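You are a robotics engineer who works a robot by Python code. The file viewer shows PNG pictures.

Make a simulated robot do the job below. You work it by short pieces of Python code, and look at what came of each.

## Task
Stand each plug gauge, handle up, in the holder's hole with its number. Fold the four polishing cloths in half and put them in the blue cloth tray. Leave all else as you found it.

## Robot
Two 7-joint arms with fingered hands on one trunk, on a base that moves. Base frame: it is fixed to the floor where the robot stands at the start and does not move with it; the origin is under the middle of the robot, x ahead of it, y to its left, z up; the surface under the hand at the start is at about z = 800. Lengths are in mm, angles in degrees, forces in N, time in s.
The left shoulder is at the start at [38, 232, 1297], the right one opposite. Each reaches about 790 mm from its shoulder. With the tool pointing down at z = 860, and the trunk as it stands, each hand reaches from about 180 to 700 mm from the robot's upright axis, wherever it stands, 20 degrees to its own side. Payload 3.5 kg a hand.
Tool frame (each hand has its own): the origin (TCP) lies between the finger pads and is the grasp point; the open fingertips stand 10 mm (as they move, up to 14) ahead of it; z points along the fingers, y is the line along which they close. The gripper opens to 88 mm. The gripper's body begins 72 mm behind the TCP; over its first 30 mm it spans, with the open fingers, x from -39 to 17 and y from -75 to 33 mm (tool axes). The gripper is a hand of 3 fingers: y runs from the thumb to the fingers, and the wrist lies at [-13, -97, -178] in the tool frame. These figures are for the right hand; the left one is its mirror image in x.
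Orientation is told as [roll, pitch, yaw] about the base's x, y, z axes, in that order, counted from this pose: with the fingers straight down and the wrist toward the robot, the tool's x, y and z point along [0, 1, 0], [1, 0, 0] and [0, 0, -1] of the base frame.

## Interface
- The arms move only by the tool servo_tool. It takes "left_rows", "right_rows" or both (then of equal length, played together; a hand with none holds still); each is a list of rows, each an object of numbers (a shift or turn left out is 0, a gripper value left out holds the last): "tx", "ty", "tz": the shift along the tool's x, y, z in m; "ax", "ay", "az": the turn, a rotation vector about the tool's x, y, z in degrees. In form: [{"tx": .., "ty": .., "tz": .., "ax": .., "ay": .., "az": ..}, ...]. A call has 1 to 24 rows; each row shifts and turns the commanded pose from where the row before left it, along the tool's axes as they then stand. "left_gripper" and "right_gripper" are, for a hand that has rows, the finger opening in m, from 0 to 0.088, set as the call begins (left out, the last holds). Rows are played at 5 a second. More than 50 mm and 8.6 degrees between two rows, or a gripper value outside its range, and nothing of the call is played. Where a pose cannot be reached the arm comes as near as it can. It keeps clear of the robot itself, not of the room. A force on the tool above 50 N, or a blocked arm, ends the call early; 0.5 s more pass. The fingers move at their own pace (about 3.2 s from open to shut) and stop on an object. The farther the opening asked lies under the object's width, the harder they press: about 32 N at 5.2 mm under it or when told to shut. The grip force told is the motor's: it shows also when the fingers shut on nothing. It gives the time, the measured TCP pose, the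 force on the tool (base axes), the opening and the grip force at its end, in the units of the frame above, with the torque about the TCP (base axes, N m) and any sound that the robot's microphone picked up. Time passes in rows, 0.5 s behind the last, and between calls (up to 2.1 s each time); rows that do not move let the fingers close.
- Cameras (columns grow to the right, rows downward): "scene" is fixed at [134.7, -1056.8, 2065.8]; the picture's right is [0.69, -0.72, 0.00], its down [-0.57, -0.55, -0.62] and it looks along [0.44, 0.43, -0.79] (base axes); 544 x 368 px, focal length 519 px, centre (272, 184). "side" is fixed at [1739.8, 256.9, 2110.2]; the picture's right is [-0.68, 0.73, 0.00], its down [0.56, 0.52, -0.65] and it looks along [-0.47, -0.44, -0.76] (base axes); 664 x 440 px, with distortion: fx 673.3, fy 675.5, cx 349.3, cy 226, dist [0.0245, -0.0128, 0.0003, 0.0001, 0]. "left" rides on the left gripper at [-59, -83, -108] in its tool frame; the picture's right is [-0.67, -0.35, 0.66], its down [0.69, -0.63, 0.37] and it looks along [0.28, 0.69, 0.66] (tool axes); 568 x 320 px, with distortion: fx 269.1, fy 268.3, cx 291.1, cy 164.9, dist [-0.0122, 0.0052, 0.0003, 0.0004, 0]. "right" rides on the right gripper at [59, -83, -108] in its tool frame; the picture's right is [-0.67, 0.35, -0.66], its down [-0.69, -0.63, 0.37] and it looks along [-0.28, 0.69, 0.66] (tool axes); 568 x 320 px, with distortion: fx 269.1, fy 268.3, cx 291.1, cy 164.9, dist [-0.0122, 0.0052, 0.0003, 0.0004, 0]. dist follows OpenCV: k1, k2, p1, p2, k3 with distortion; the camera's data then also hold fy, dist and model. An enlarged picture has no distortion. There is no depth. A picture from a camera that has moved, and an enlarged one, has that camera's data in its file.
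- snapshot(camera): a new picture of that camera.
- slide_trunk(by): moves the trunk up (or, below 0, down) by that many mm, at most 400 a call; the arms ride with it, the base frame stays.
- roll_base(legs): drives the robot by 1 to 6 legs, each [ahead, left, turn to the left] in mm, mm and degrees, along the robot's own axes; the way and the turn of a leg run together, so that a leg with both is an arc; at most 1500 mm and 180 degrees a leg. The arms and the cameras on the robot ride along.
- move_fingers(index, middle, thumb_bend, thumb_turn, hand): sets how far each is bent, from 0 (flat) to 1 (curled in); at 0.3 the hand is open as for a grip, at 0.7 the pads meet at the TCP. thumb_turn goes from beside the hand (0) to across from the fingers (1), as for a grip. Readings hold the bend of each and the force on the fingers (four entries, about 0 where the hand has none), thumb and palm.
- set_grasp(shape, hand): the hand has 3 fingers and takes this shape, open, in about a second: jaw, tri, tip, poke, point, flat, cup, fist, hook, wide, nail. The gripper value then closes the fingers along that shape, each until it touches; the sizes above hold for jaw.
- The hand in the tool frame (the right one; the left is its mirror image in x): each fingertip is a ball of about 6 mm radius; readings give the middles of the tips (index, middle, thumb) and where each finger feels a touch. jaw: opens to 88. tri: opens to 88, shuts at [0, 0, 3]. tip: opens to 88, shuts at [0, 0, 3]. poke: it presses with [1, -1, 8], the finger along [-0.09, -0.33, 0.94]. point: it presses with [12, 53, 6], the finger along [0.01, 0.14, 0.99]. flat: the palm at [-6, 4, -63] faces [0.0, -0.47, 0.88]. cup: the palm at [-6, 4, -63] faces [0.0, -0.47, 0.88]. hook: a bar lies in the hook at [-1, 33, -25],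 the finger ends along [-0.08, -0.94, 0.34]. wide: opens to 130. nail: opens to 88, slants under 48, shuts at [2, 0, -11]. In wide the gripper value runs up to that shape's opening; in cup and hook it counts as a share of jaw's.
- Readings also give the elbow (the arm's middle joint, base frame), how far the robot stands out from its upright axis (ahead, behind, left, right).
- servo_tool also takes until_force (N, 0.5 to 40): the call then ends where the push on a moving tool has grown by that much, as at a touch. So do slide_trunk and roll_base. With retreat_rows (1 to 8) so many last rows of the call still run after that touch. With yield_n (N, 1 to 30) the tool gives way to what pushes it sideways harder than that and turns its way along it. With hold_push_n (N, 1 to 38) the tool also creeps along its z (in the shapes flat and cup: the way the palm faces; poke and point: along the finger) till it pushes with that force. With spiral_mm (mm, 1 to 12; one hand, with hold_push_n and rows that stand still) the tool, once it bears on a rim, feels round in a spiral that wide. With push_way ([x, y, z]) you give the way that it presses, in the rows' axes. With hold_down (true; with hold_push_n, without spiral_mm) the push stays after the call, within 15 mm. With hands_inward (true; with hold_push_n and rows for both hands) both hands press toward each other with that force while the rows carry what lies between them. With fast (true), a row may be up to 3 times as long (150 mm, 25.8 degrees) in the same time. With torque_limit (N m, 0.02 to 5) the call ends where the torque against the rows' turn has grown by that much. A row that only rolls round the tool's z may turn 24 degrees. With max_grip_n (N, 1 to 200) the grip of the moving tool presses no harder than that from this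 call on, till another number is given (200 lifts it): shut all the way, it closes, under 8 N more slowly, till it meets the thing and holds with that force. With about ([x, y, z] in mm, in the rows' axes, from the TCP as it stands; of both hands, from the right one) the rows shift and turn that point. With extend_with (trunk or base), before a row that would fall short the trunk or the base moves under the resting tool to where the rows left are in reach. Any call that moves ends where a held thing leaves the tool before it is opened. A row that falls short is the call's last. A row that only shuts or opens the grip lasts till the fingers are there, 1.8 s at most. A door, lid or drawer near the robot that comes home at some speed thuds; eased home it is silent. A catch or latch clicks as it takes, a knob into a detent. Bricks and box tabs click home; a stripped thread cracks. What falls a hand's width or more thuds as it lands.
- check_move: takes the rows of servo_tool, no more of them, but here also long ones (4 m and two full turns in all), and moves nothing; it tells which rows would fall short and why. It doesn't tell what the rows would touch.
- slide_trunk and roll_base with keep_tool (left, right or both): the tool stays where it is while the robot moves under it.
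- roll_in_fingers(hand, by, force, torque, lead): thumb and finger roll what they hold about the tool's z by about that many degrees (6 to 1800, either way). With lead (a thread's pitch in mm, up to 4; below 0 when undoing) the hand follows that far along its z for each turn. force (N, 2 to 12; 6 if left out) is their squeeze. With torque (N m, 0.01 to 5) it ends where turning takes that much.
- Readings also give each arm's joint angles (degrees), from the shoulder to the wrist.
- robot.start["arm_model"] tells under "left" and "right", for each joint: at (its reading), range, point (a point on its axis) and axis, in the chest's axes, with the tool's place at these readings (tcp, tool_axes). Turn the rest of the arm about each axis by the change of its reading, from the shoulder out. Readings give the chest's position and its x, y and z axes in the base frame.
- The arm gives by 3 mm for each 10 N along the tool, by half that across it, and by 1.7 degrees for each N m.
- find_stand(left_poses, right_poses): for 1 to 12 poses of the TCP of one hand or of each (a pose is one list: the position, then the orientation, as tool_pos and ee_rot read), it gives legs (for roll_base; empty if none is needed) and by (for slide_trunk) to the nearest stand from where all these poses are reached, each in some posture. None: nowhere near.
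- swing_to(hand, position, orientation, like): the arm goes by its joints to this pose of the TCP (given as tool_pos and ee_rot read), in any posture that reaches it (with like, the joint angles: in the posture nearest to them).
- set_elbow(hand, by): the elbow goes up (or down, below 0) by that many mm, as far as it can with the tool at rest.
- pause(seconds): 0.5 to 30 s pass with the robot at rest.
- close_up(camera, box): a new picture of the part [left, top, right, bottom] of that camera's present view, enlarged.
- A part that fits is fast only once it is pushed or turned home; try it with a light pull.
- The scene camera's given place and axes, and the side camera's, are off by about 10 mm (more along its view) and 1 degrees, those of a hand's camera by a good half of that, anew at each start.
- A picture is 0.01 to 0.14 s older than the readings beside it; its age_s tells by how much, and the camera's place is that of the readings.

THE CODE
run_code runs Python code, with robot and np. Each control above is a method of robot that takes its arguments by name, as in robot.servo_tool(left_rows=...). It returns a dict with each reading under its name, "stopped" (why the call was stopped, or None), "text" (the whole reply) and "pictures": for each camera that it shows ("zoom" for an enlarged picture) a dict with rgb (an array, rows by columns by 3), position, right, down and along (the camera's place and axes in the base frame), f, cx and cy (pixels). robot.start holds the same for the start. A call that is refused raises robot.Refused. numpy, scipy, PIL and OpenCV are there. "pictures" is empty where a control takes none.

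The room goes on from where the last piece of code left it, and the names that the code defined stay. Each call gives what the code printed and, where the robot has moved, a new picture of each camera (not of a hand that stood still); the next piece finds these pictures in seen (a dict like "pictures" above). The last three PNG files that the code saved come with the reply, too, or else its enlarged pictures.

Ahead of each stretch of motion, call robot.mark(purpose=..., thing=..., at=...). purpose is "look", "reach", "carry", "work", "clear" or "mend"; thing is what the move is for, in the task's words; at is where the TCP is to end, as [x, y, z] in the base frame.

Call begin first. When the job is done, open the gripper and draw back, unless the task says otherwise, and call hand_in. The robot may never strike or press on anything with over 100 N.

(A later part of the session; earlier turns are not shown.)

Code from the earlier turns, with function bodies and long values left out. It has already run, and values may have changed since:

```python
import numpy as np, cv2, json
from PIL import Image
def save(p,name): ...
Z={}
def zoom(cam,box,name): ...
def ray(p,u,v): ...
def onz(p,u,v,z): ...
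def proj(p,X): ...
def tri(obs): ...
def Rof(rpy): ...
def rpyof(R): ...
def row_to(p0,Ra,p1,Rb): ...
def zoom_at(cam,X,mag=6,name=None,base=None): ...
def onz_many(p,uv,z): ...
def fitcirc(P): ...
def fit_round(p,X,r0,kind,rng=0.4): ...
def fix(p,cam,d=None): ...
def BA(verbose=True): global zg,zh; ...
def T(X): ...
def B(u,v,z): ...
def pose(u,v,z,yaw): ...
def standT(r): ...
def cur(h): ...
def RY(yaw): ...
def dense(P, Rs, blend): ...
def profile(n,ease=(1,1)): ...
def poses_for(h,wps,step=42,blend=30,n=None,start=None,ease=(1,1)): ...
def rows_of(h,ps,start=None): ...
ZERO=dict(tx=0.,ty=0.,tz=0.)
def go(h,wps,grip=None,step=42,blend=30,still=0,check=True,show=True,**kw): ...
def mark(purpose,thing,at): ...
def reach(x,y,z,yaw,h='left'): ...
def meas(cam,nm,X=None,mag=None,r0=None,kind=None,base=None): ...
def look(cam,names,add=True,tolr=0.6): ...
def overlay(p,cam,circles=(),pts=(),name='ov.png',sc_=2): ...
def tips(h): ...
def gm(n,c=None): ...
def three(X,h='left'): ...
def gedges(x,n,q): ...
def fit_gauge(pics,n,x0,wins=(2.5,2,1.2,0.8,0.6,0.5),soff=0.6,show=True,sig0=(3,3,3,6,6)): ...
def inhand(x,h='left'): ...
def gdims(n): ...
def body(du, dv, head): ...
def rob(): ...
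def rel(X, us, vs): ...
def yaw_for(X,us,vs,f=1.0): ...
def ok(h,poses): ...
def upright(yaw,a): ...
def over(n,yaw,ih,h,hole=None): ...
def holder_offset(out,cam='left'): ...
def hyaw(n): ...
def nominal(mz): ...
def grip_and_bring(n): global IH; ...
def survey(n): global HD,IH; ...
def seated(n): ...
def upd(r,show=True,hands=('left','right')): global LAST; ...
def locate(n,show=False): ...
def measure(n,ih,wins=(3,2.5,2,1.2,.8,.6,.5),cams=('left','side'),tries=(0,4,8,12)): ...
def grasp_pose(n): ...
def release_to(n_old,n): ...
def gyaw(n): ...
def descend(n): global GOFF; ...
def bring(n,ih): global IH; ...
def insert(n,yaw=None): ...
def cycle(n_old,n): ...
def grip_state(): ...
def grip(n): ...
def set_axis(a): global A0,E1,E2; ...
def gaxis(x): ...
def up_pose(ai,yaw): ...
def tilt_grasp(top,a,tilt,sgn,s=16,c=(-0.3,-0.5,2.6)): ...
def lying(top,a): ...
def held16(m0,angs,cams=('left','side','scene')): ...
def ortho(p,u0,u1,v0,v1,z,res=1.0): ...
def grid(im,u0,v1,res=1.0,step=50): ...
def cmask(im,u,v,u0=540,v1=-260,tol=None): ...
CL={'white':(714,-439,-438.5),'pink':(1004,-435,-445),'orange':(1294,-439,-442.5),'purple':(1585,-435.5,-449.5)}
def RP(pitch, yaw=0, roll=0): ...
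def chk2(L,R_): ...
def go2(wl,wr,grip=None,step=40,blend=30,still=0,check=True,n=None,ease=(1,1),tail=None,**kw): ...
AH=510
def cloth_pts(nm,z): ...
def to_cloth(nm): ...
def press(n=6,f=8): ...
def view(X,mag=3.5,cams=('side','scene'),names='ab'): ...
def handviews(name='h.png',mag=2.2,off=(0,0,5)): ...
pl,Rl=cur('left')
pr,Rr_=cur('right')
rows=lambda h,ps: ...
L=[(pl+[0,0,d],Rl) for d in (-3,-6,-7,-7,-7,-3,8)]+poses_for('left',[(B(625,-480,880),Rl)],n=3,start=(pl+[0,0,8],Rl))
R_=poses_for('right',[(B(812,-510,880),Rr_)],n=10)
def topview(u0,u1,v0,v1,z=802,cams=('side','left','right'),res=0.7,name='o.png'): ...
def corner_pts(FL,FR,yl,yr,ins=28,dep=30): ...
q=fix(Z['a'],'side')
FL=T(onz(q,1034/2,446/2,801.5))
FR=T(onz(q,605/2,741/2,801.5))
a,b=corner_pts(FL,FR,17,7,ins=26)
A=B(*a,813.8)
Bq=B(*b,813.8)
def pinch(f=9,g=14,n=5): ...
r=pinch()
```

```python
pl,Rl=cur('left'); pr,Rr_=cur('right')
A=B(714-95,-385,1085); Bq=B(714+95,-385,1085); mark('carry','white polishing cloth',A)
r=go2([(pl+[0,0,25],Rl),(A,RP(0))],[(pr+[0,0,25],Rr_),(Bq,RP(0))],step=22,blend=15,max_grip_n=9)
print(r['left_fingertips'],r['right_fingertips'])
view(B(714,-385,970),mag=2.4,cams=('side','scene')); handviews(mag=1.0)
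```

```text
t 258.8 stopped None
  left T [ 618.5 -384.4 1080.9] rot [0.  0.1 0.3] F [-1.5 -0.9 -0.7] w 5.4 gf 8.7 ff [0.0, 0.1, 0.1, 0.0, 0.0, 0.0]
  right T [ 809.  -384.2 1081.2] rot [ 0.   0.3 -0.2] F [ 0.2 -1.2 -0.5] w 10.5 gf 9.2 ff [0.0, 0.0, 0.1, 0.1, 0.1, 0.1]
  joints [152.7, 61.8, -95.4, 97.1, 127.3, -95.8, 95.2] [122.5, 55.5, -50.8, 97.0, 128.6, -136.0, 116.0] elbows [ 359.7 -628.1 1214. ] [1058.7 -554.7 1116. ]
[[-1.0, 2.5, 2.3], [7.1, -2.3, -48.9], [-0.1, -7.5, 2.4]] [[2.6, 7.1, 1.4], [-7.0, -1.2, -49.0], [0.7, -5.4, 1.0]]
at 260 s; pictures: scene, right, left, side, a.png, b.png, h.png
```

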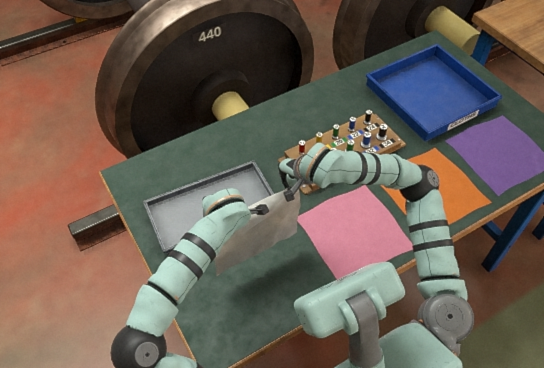

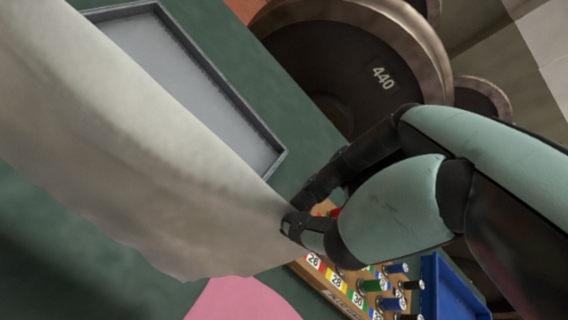

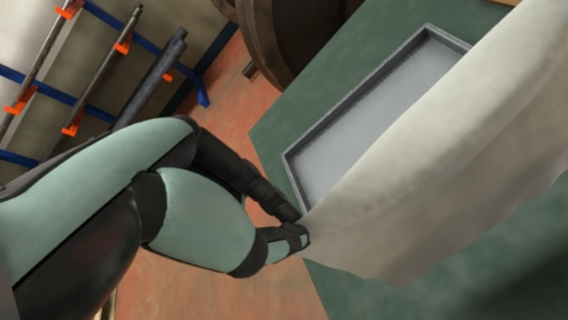

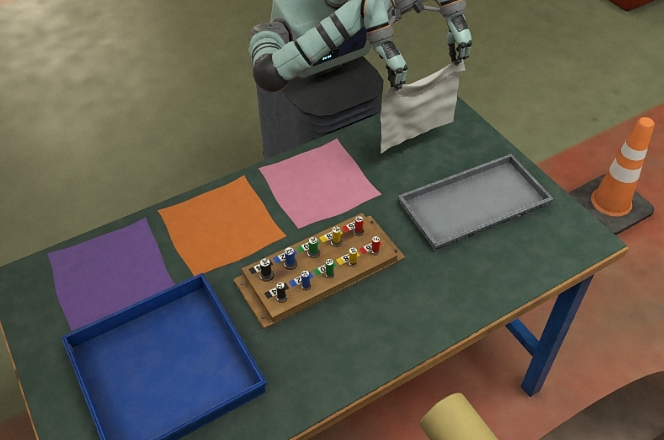

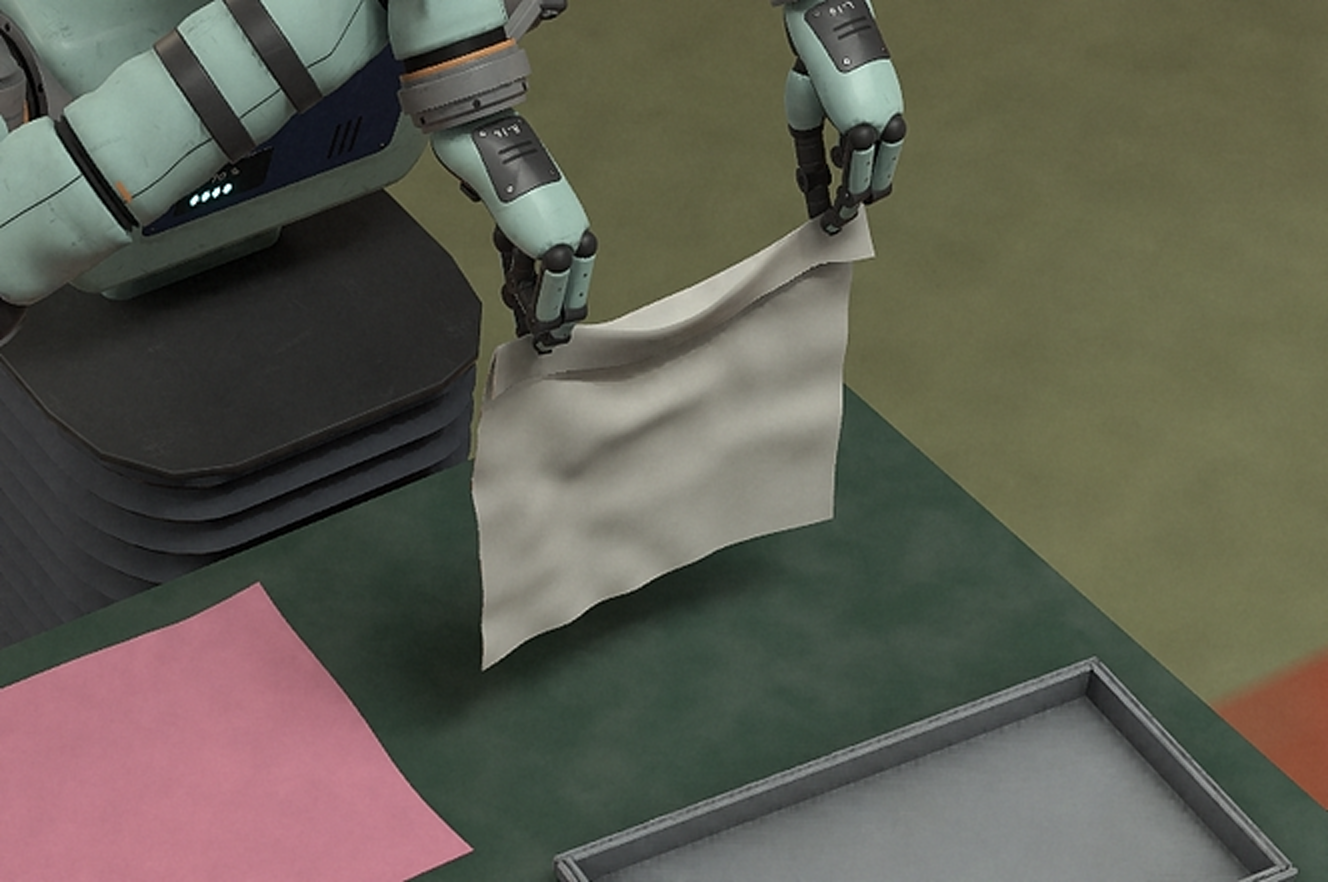

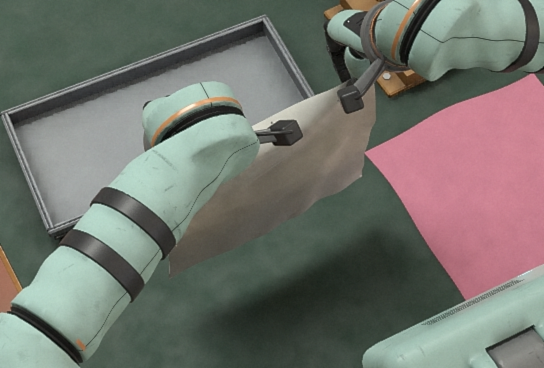

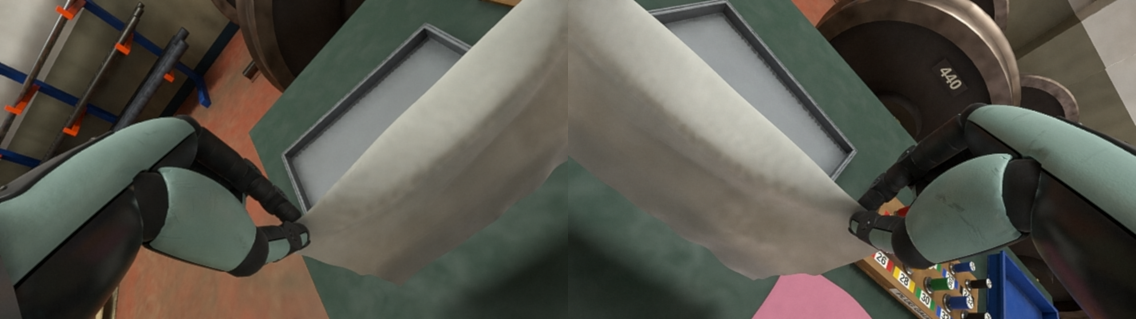

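```python
q=fix(Z['a'],'side'); hl=fix(robot.snapshot(camera='left')['pictures']['left'],'left'); hr=fix(robot.snapshot(camera='right')['pictures']['right'],'right')
for a,b,c in [((833,518),hl,(403,290)),((483,670),hr,(253,276))]:
    X,e=tri([(q,a[0]/2,a[1]/2),(b,*c)]); print(T(X),e)
mark('carry','white polishing cloth',B(1566-95,5,1030))
r=upd(robot.set_elbow(hand='right',by=100)); print(r['right_joint angles'],T(r['right_elbow']))
u0,v0,h0=rob()
r=upd(robot.roll_base(legs=[body(1566-u0,-812-v0,h0)+[0.]])); print(rob())
```

```text
[ 582.7 -386.8  851.3] [3.7, 3.7]
[ 874.  -345.2  912.3] [14.3, 14.3]
t 263.1 stopped None
  left T [ 618.2 -384.3 1080.9] rot [0.  0.1 0.3] F [-0.3 -0.6  0.5] w 5.4 gf 9.0 ff [0.0, 0.1, 0.1, 0.1, 0.1, 0.0]
  right T [ 808.9 -384.  1081.3] rot [ 0.   0.3 -0.2] F [-0.7 -1.4 -0.3] w 10.5 gf 9.1 ff [0.0, 0.0, 0.1, 0.1, 0.0, 0.1]
[152.7, 63.1, -94.9, 97.4, 127.9, -97.0, 95.2] [1067.3 -624.9 1210. ]
t 268.1 stopped None
  left T [1458.9 -244.9 1080.6] rot [0.  0.1 0.5] F [-0.   1.2 -1.6] w 5.4 gf 8.7 ff [0.0, 0.0, 0.0, 0.0, 0.0, 0.1]
  right T [1649.6 -244.2 1080.9] rot [ 0.   0.3 -0.1] F [ 0.5 -2.7  0.4] w 10.5 gf 8.9 ff [0.1, 0.0, 0.1, 0.0, 0.0, 0.0]
(np.float64(1553.8795308849528), np.float64(-810.8483603589261), 75.3)
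at 268 s; pictures: scene, right, left, side
```

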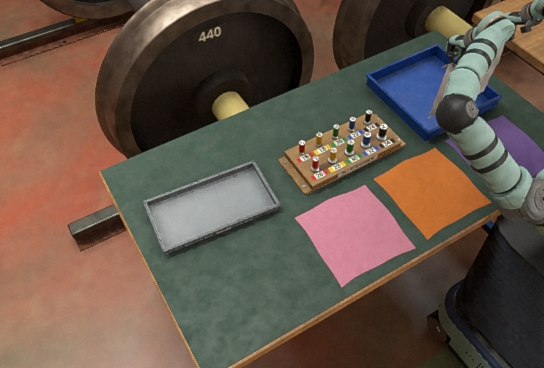

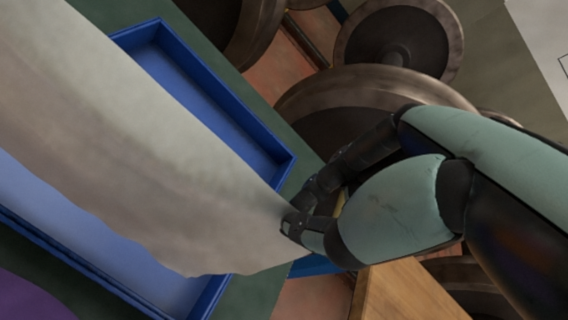

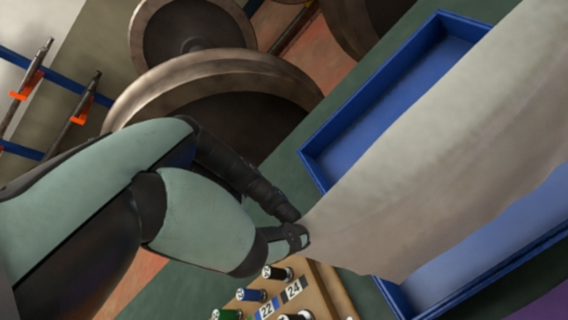

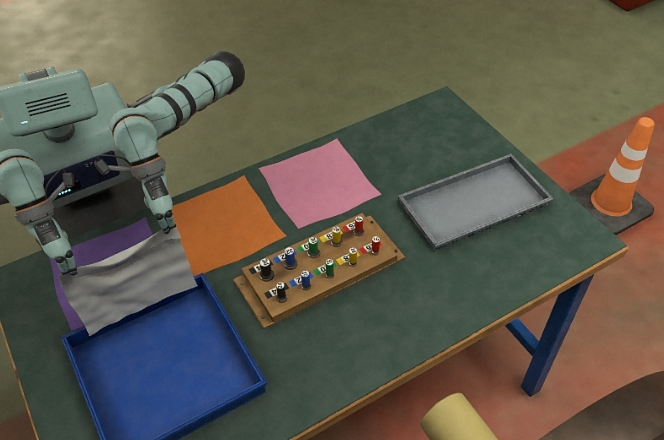

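```python
UC=1566
q=fix(robot.snapshot(camera='side')['pictures']['side'],'side')
for uv in [(88,334),(197,286)]:
    o_,d_=ray(q,*uv); t=(-245-T(o_)[1])/T(d_)[1]; print('bottom corner',T(o_+t*d_))
def both(seq,half=95,uc=None):
    uc=UC if uc is None else uc
    return [(B(uc-half,v,z),RP(pt)) for v,z,pt in seq],[(B(uc+half,v,z),RP(pt)) for v,z,pt in seq]
VE=12
mark('work','white polishing cloth',B(UC-95,VE-30,820))
r=go2(*both([(-130,1082,15),(VE+4,1056,25)]),step=24,blend=80,still=2)
r=go2(*both([(VE+2,1030,25),(VE-135,897,10)]),step=18,blend=15)
view(B(UC,-60,850),mag=2.6,cams=('side','scene')); topview(1390,1740,-300,60,z=805,cams=('side',))
```

```text
bottom corner [1678.6 -245.   872.4]
bottom corner [1430.5 -245.   864.6]
t 272.3 stopped None
  left T [1470.8   15.1 1057.1] rot [  0.2 -25.2  -0. ] F [-0.1  0.2  1.6] w 5.4 gf 8.8 ff [0.0, 0.0, 0.0, 0.0, 0.0, 0.0]
  right T [1660.2   16.6 1056.4] rot [ -0.1 -25.    0.1] F [-0.4 -0.9  1.1] w 10.5 gf 9.2 ff [0.0, 0.0, 0.0, 0.0, 0.0, 0.0]
  joints [131.1, 35.7, -89.8, 44.7, 87.0, -60.7, 65.0] [130.0, 41.3, -89.0, 49.4, 86.2, -60.7, 64.7] elbows [1312.  -395.4 1121. ] [1818.9 -393.4 1121. ]
t 276.1 stopped None
  left T [1471.7 -123.4  896.5] rot [-0.2 -9.8  0.2] F [-1.8  0.4  0.7] w 5.4 gf 9.0 ff [0.0, 0.1, 0.1, 0.1, 0.0, 0.0]
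  right T [1660.9 -123.6  896.6] rot [  0.1 -10.   -0.1] F [-0.4  0.3  1.8] w 10.5 gf 9.0 ff [0.0, 0.1, 0.1, 0.0, 0.0, 0.1]
  joints [128.4, 52.2, -99.6, 93.5, 84.3, -70.6, 100.7] [127.0, 57.9, -99.0, 97.0, 82.9, -70.2, 99.1] elbows [1224.  -410.8 1117. ] [1906.  -416.6 1114. ]
at 276 s; pictures: scene, right, left, side, a.png, b.png, o.png
```

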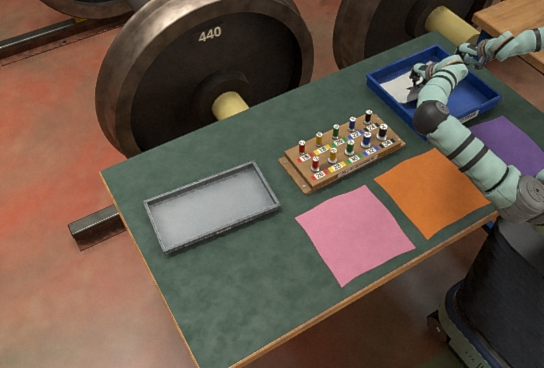

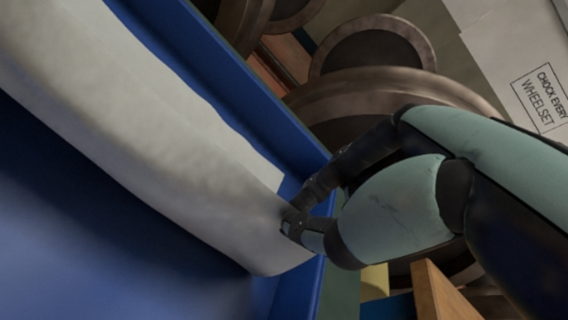

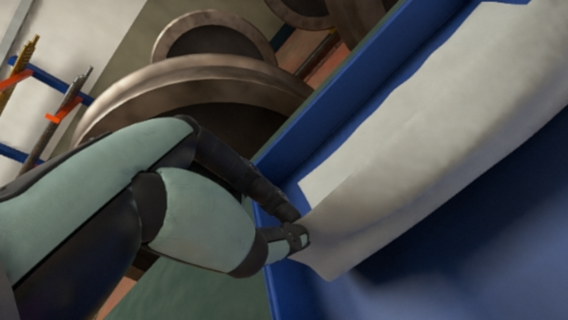

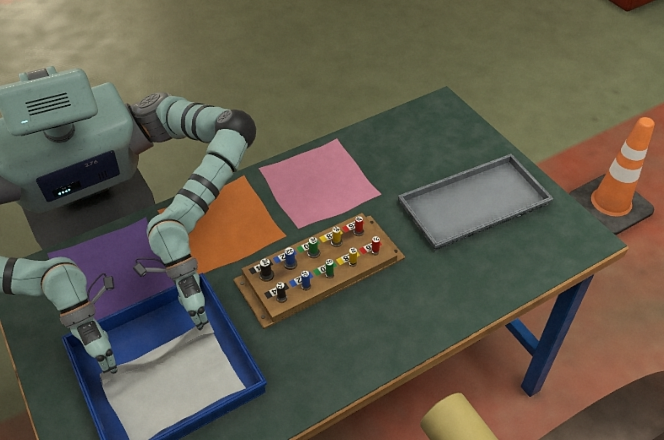

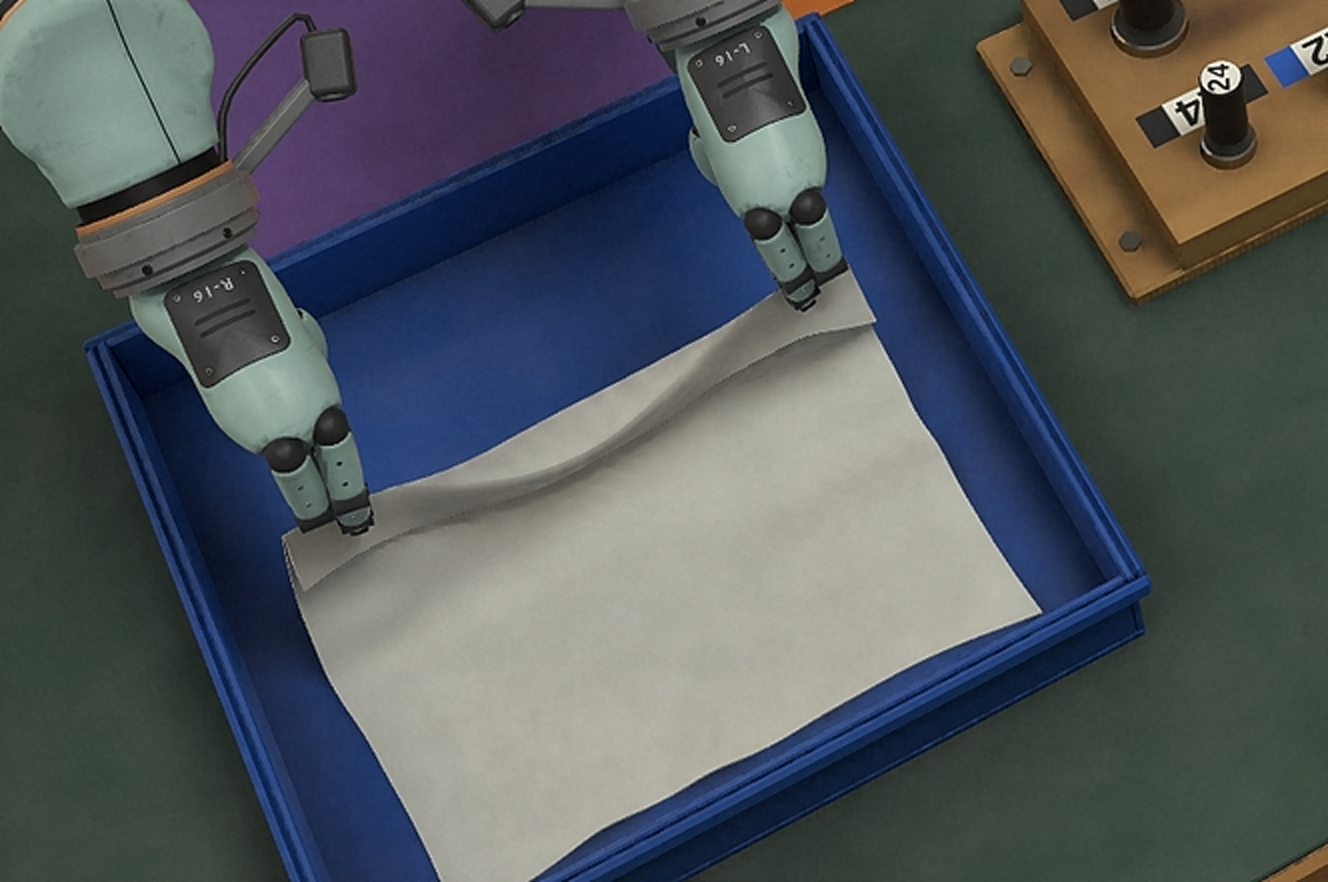

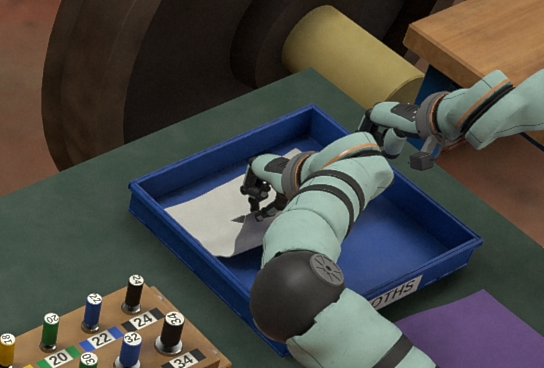

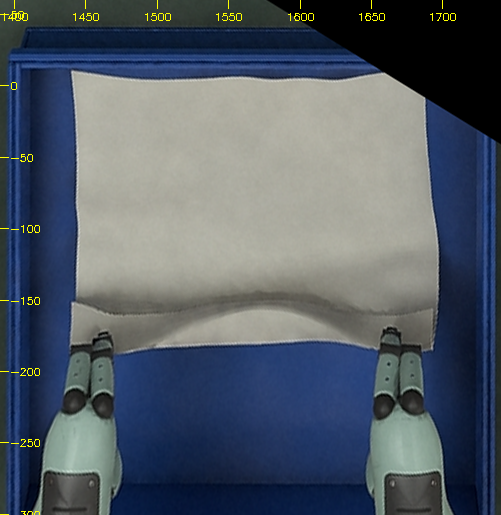

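```python
r=go2(*both([(-68,880,10),(-30,846,10),(-21,822,10)],uc=1565.5),step=12,blend=25)
view(B(UC,-60,830),mag=3,cams=('side',)); handviews(mag=1.0); topview(1390,1740,-200,60,z=808,cams=('side','left','right'))
```

```text
t 279.8 stopped None
  left T [1471.3  -20.2  822.6] rot [  0.  -10.2  -0.4] F [-0.7  1.   0.5] w 5.4 gf 9.2 ff [0.1, 0.0, 0.0, 0.0, 0.1, 0.1]
  right T [1660.5  -20.   822.2] rot [  0.1 -10.   -0.1] F [-0.2 -1.5  1.1] w 9.5 gf 8.8 ff [0.1, 0.0, 0.0, 0.0, 0.0, 0.0]
  joints [116.8, 37.1, -98.8, 60.2, 81.5, -54.9, 79.9] [114.6, 42.5, -95.9, 64.1, 79.6, -56.0, 79.5] elbows [1283.7 -375.  1043. ] [1846.3 -375.7 1040. ]
at 280 s; pictures: scene, right, left, side, a.png, h.png, o.png
```

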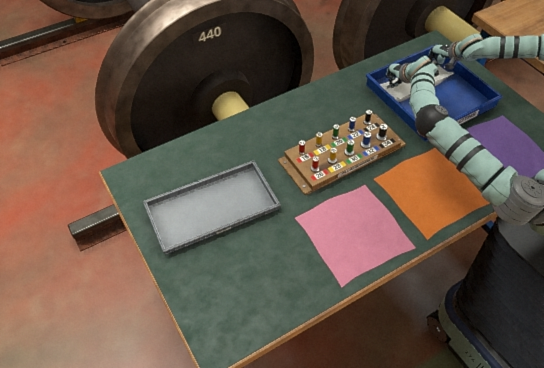

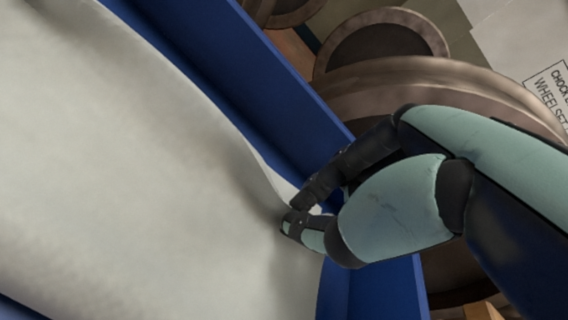

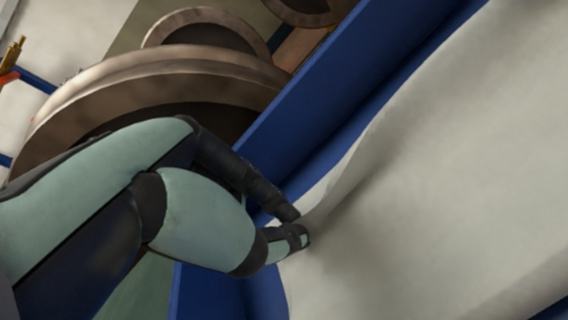

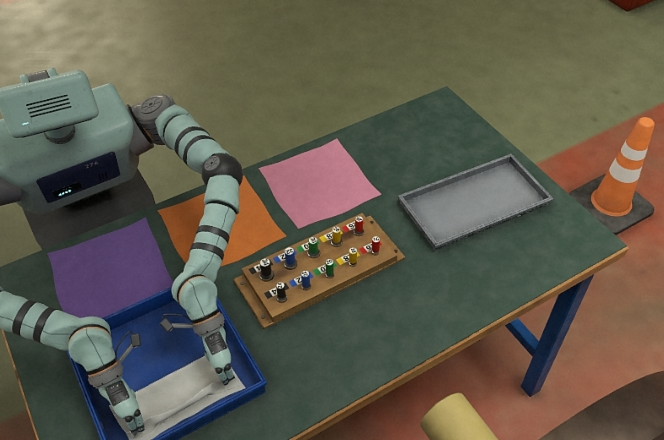

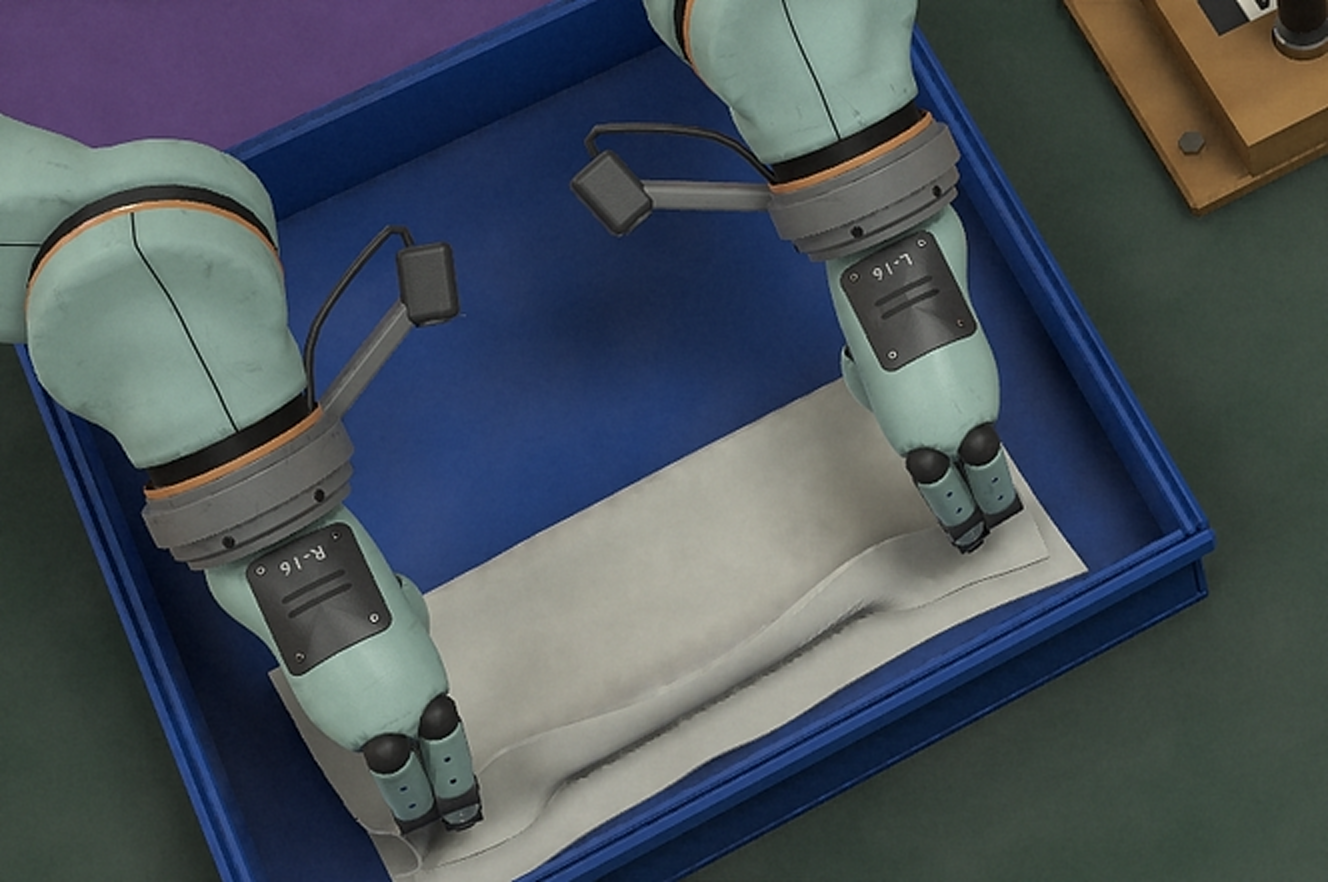

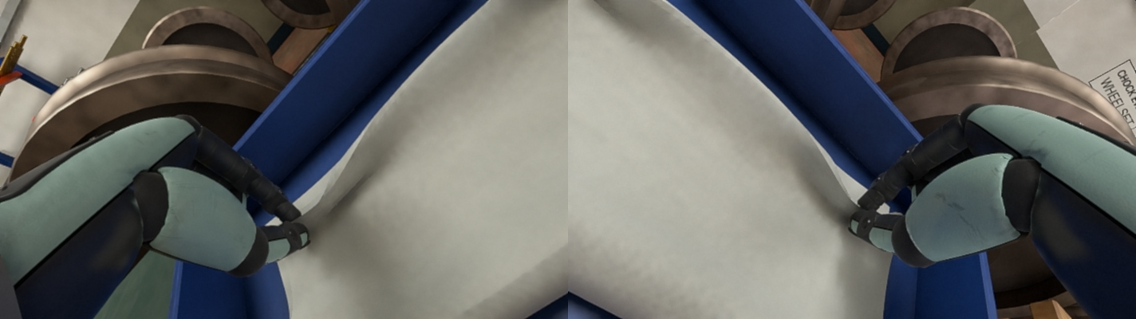

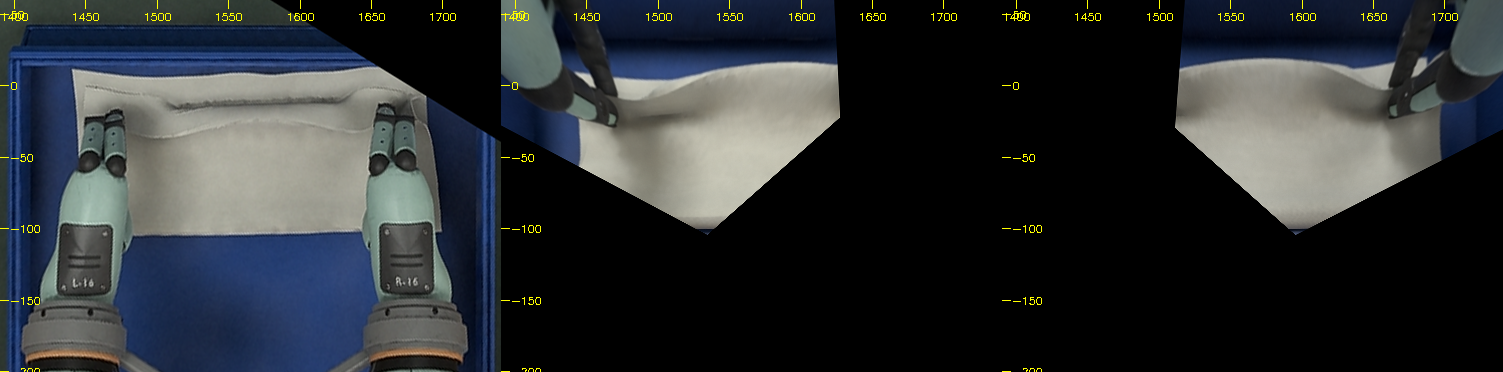

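```python
pl,Rl=cur('left'); pr,Rr_=cur('right')
mark('clear','white polishing cloth',pl+[0,0,90])
r=upd(robot.servo_tool(left_rows=[ZERO],right_rows=[ZERO],left_gripper=0.03,right_gripper=0.03))
u0,v0,h0=rob()
r=go2([(pl+[0,0,90],Rl),(B(u0-95,v0+AH,930),RP(0))],[(pr+[0,0,90],Rr_),(B(u0+95,v0+AH,930),RP(0))],step=34,blend=55)
view(B(UC,-60,830),mag=3,cams=('side','scene')); topview(1390,1740,-200,60,z=808,cams=('side','scene'))
```

```text
t 280.9 stopped None
  left T [1471.   -20.4  822.5] rot [  0.  -10.2  -0.3] F [-0.8  1.   0.4] w 29.9 gf 0.1 ff [0.1, 0.1, 0.0, 0.0, 0.0, 0.1]
  right T [1660.5  -20.5  821.6] rot [  0.1 -10.   -0.1] F [-0.1 -0.9  1.6] w 30.6 gf 0.0 ff [0.1, 0.1, 0.1, 0.0, 0.1, 0.1]
t 284.5 stopped None
  left T [1458.7 -300.5  930.4] rot [0.  0.  0.2] F [-1.9  1.8  0.2] w 30.3 gf 0.0 ff [0.1, 0.0, 0.0, 0.0, 0.1, 0.1]
  right T [1649.3 -301.2  929.5] rot [-0.2  0.2  0.3] F [ 0.6 -0.2  0.6] w 30.6 gf 0.1 ff [0.1, 0.0, 0.0, 0.0, 0.1, 0.1]
  joints [144.1, 65.8, -100.4, 126.2, 105.7, -84.9, 117.4] [143.2, 67.4, -99.6, 127.2, 106.0, -86.2, 117.5] elbows [1175.4 -472.6 1177. ] [1934.6 -469.  1173. ]
at 285 s; pictures: scene, right, left, side, a.png, b.png, o.png
```

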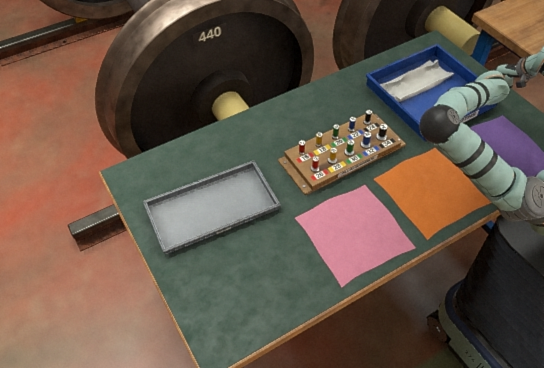

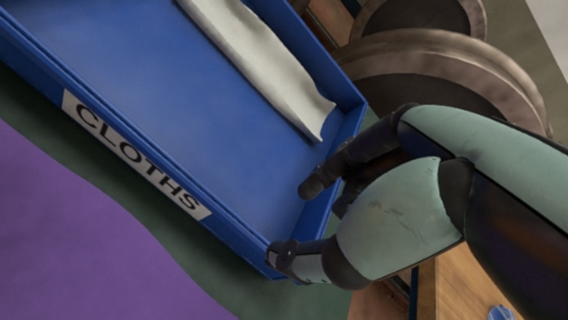

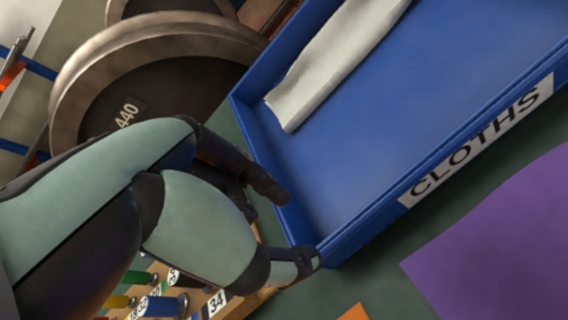

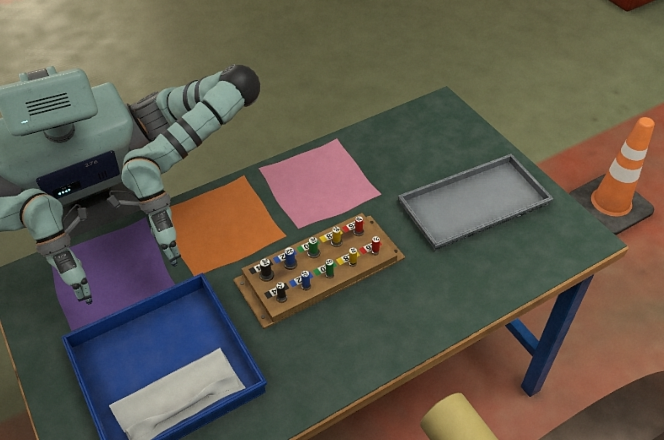

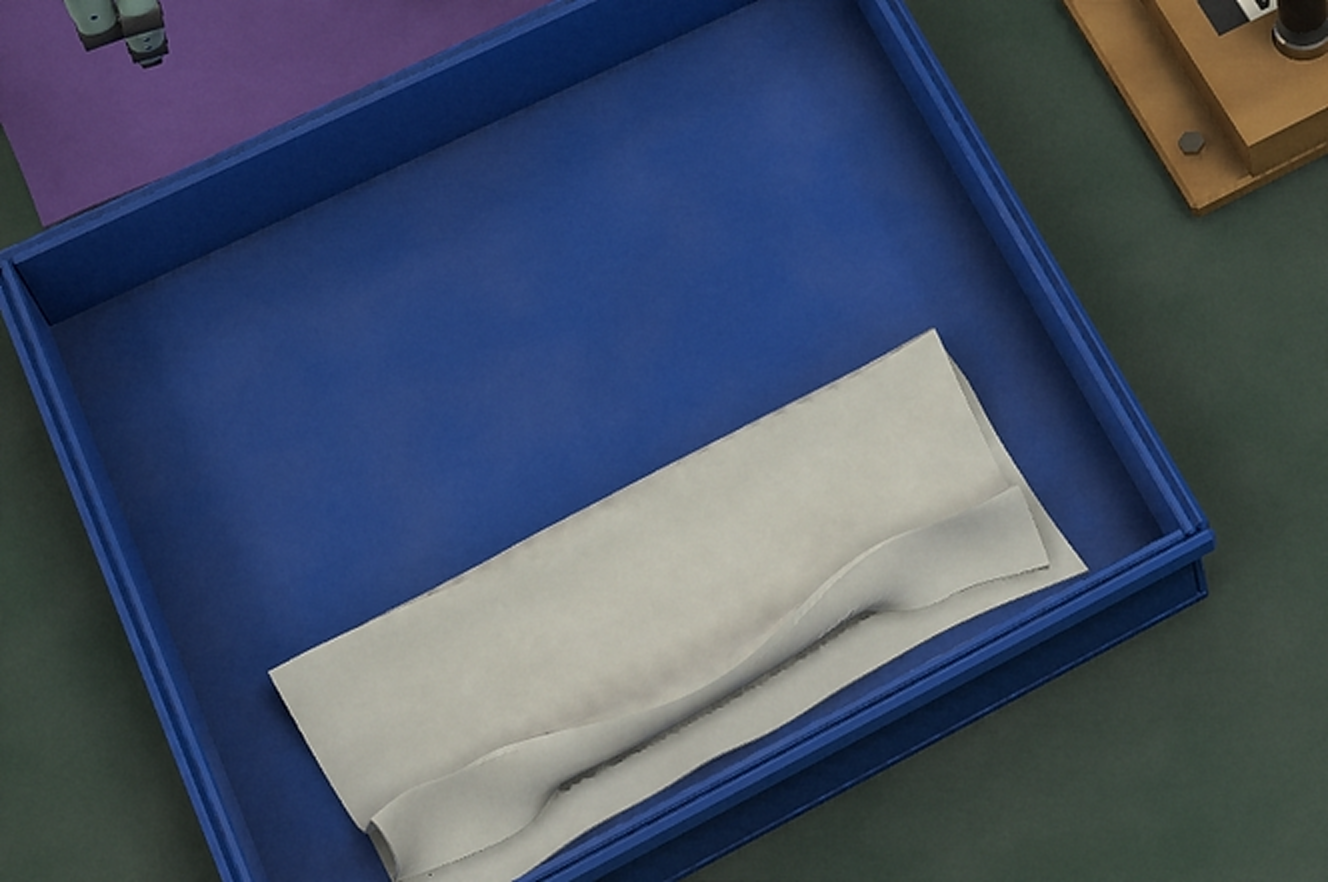

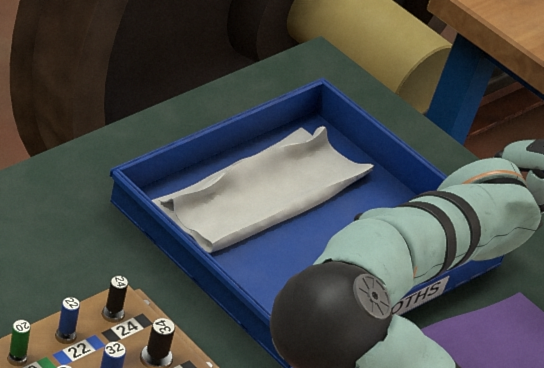

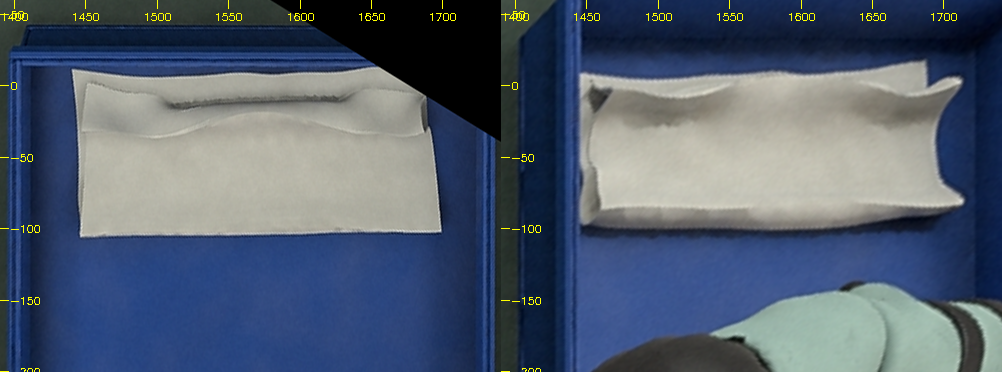

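```python
OPEN=36
def drive_to_cloth(nm):
    uc,vl,vr=CL[nm]; u0,v0,h0=rob(); a,b,Q=cloth_pts(nm,811); mark('reach',nm+' polishing cloth',a)
    r=upd(robot.roll_base(legs=[body(uc-u0,(vl+vr)/2-AH-v0,h0)+[0.]]),show=False); print('stand',rob(),r['stopped']); return r
def to_cloth(nm):
    a,b,Q=cloth_pts(nm,813.6)
    return go2([(a+[0,0,45],Q),(a,Q)],[(b+[0,0,45],Q),(b,Q)],grip=OPEN,step=22,blend=35)
drive_to_cloth('purple')
topview(1420,1750,-600,-280,cams=('side','left','right'))
r=to_cloth('purple'); r=press(6,10)
view(B(1585,-440,810),cams=('side',))
```

```text
stand (np.float64(1588.1210251628206), np.float64(-950.6540114236051), 75.3) None
t 288.3 stopped None
  left T [1490.5 -436.7  813.7] rot [ 0.1  0.2 -3.7] F [-1.7  0.4  2.2] w 35.0 gf 0.1 ff [0.0, 0.0, 0.0, 0.0, 0.0, 0.0]
  right T [1679.8 -449.7  813.7] rot [ 0.3  0.  -4. ] F [-0.1 -0.9  2. ] w 35.7 gf 0.1 ff [0.0, 0.0, 0.0, 0.0, 0.1, 0.0]
  joints [127.6, 61.3, -104.2, 130.0, 81.3, -79.7, 125.2] [130.4, 59.2, -106.3, 132.5, 85.0, -85.8, 138.4] elbows [1211.8 -569.4 1114. ] [1942.9 -565.1 1124. ]
t 290.2 stopped None
  left T [1490.1 -436.8  810.6] rot [ 0.1 -0.2 -3.7] F [-3.8  0.9 11.1] w 36.7 gf 0.1 ff [0.0, 0.0, 0.0, 0.1, 0.0, 0.0]
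  right T [1679.2 -449.7  810.9] rot [ 0.  -0.4 -3.9] F [ 0.9 -0.4 10.7] w 34.7 gf 0.0 ff [0.1, 0.1, 0.1, 0.0, 0.0, 0.1]
[[-0.4, 23.9, 2.6], [6.7, -3.2, -40.1], [0.3, -24.5, 1.6]] [[-0.5, 23.3, 3.2], [-7.2, -2.9, -39.7], [-0.3, -24.9, 2.1]] None None
at 290 s; pictures: scene, right, left, side, o.png, a.png
```

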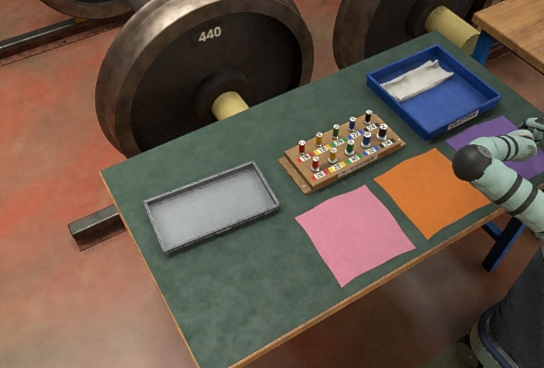

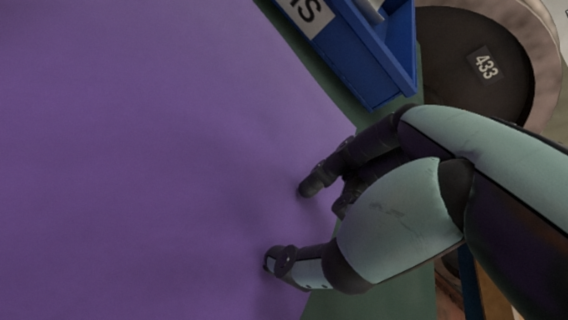

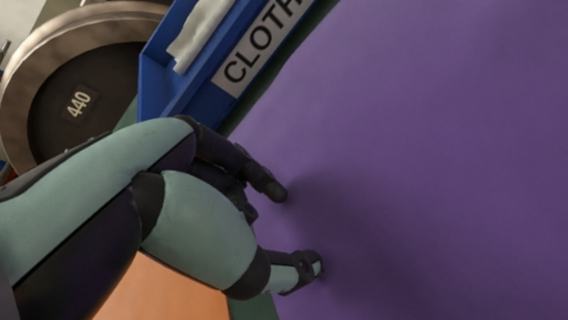

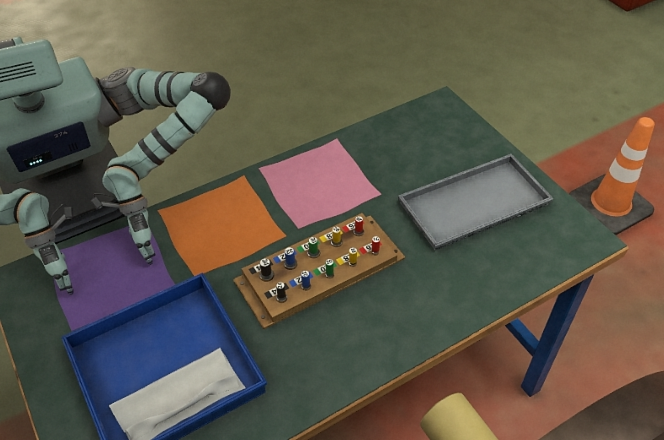

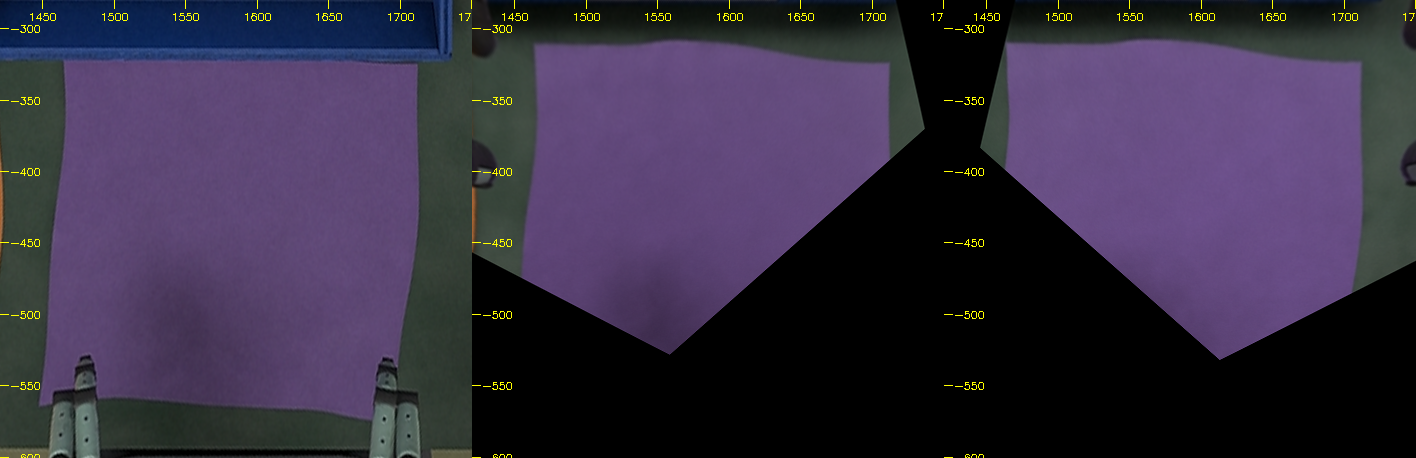

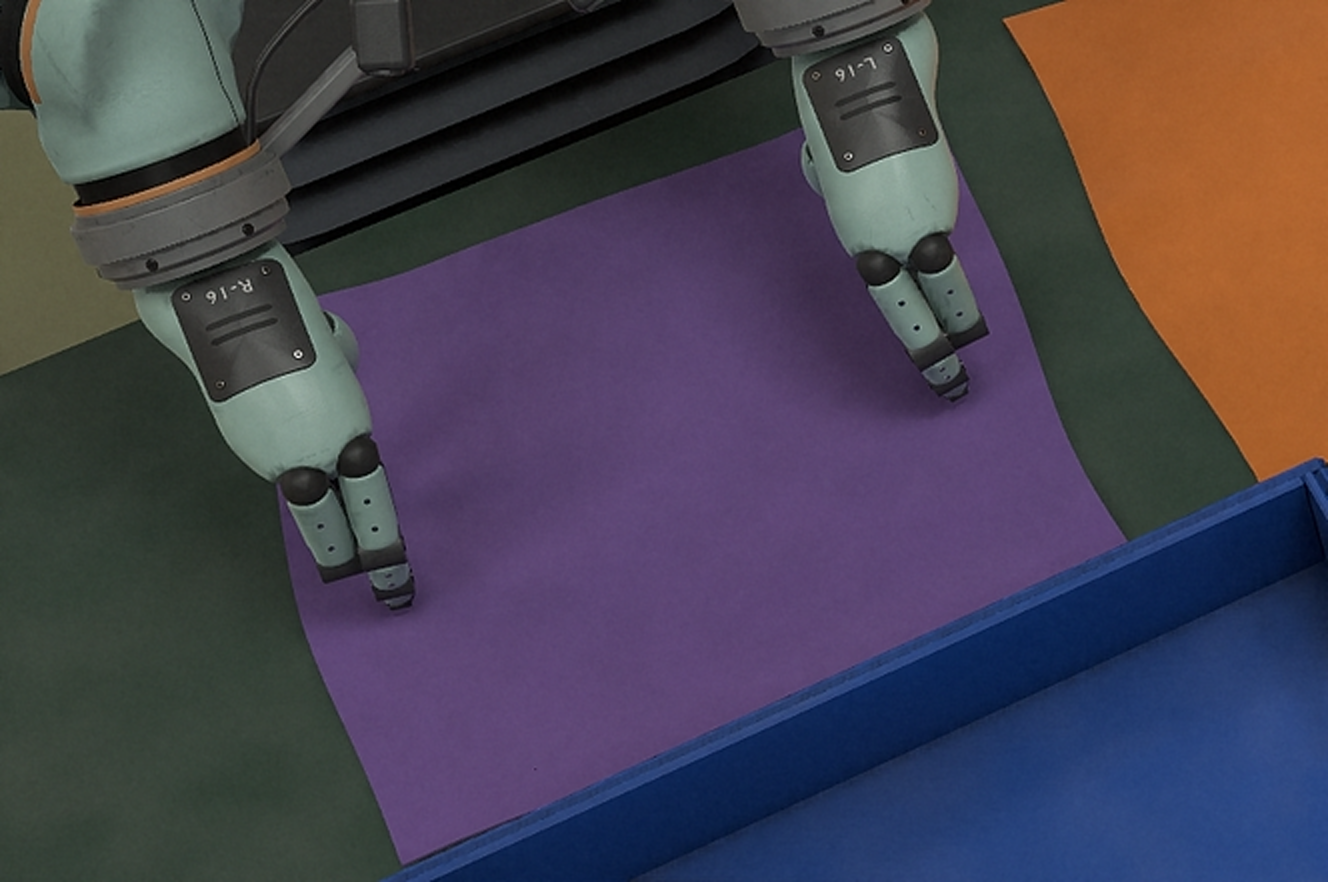

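```python
def lift_fold(nm,z=1000):
    pl,Rl=cur('left'); pr,Rr_=cur('right'); uc=CL[nm][0]; vm=(CL[nm][1]+CL[nm][2])/2
    A=B(uc-95.5,vm+15,z); Bq=B(uc+95.5,vm+15,z); mark('work',nm+' polishing cloth',A)
    r=go2([(pl+[0,0,110],Rl),(A,RP(0))],[(pr+[0,0,110],Rr_),(Bq,RP(0))],step=18,blend=40,max_grip_n=9)
    print(r['left_fingertips'],r['right_fingertips']); return r
mark('work','purple polishing cloth',cur('left')[0])
r=pinch()
view(B(1585,-440,810),cams=('side',),names='c')
if r['stopped'] is None:
    r=lift_fold('purple')
    view(B(1585,-430,940),cams=('side','scene')); handviews(mag=1.0)
```

```text
t 293.3 stopped None
  left T [1491.8 -436.6  809.7] rot [ 0.  -0.3 -3.8] F [1.6 0.2 9.8] w 9.2 gf 14.1 ff [0.0, 0.1, 0.1, 0.1, 0.0, 0.1]
  right T [1679.8 -450.   809.5] rot [ 0.  -0.2 -4. ] F [-0.2 -0.4  9.1] w 10.9 gf 14.0 ff [0.1, 0.0, 0.0, 0.1, 0.1, 0.1]
[[-0.9, 6.5, 2.2], [7.2, -2.1, -49.8], [-1.4, -6.1, 1.4]] [[0.9, 7.1, 1.2], [-6.8, -2.5, -49.4], [0.5, -5.5, 1.2]] [0.7, 1.0, 0.68, 1.0] [0.7, 1.0, 0.67, 1.0]
t 296.4 stopped None
  left T [1487.9 -426.6  996.1] rot [-0.1  0.3 -0.1] F [ 0.3 -0.2  0.1] w 6.1 gf 8.8 ff [0.1, 0.1, 0.0, 0.0, 0.0, 0.0]
  right T [1680.5 -426.4  997. ] rot [0.  0.4 0.1] F [ 0.4 -2.   0.2] w 7.1 gf 8.7 ff [0.1, 0.0, 0.0, 0.0, 0.1, 0.1]
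  joints [148.1, 67.3, -96.0, 117.4, 117.2, -90.2, 107.9] [147.6, 67.5, -95.2, 117.4, 117.7, -91.5, 108.5] elbows [1204.4 -626.3 1191. ] [1964.5 -622.5 1189. ]
[[-2.4, 6.6, 3.3], [7.2, -2.1, -49.8], [-2.0, -5.0, 2.0]] [[1.3, 6.9, 1.7], [-6.8, -2.5, -49.4], [0.5, -5.5, 1.2]]
at 297 s; pictures: scene, right, left, side, a.png, b.png, h.png
```

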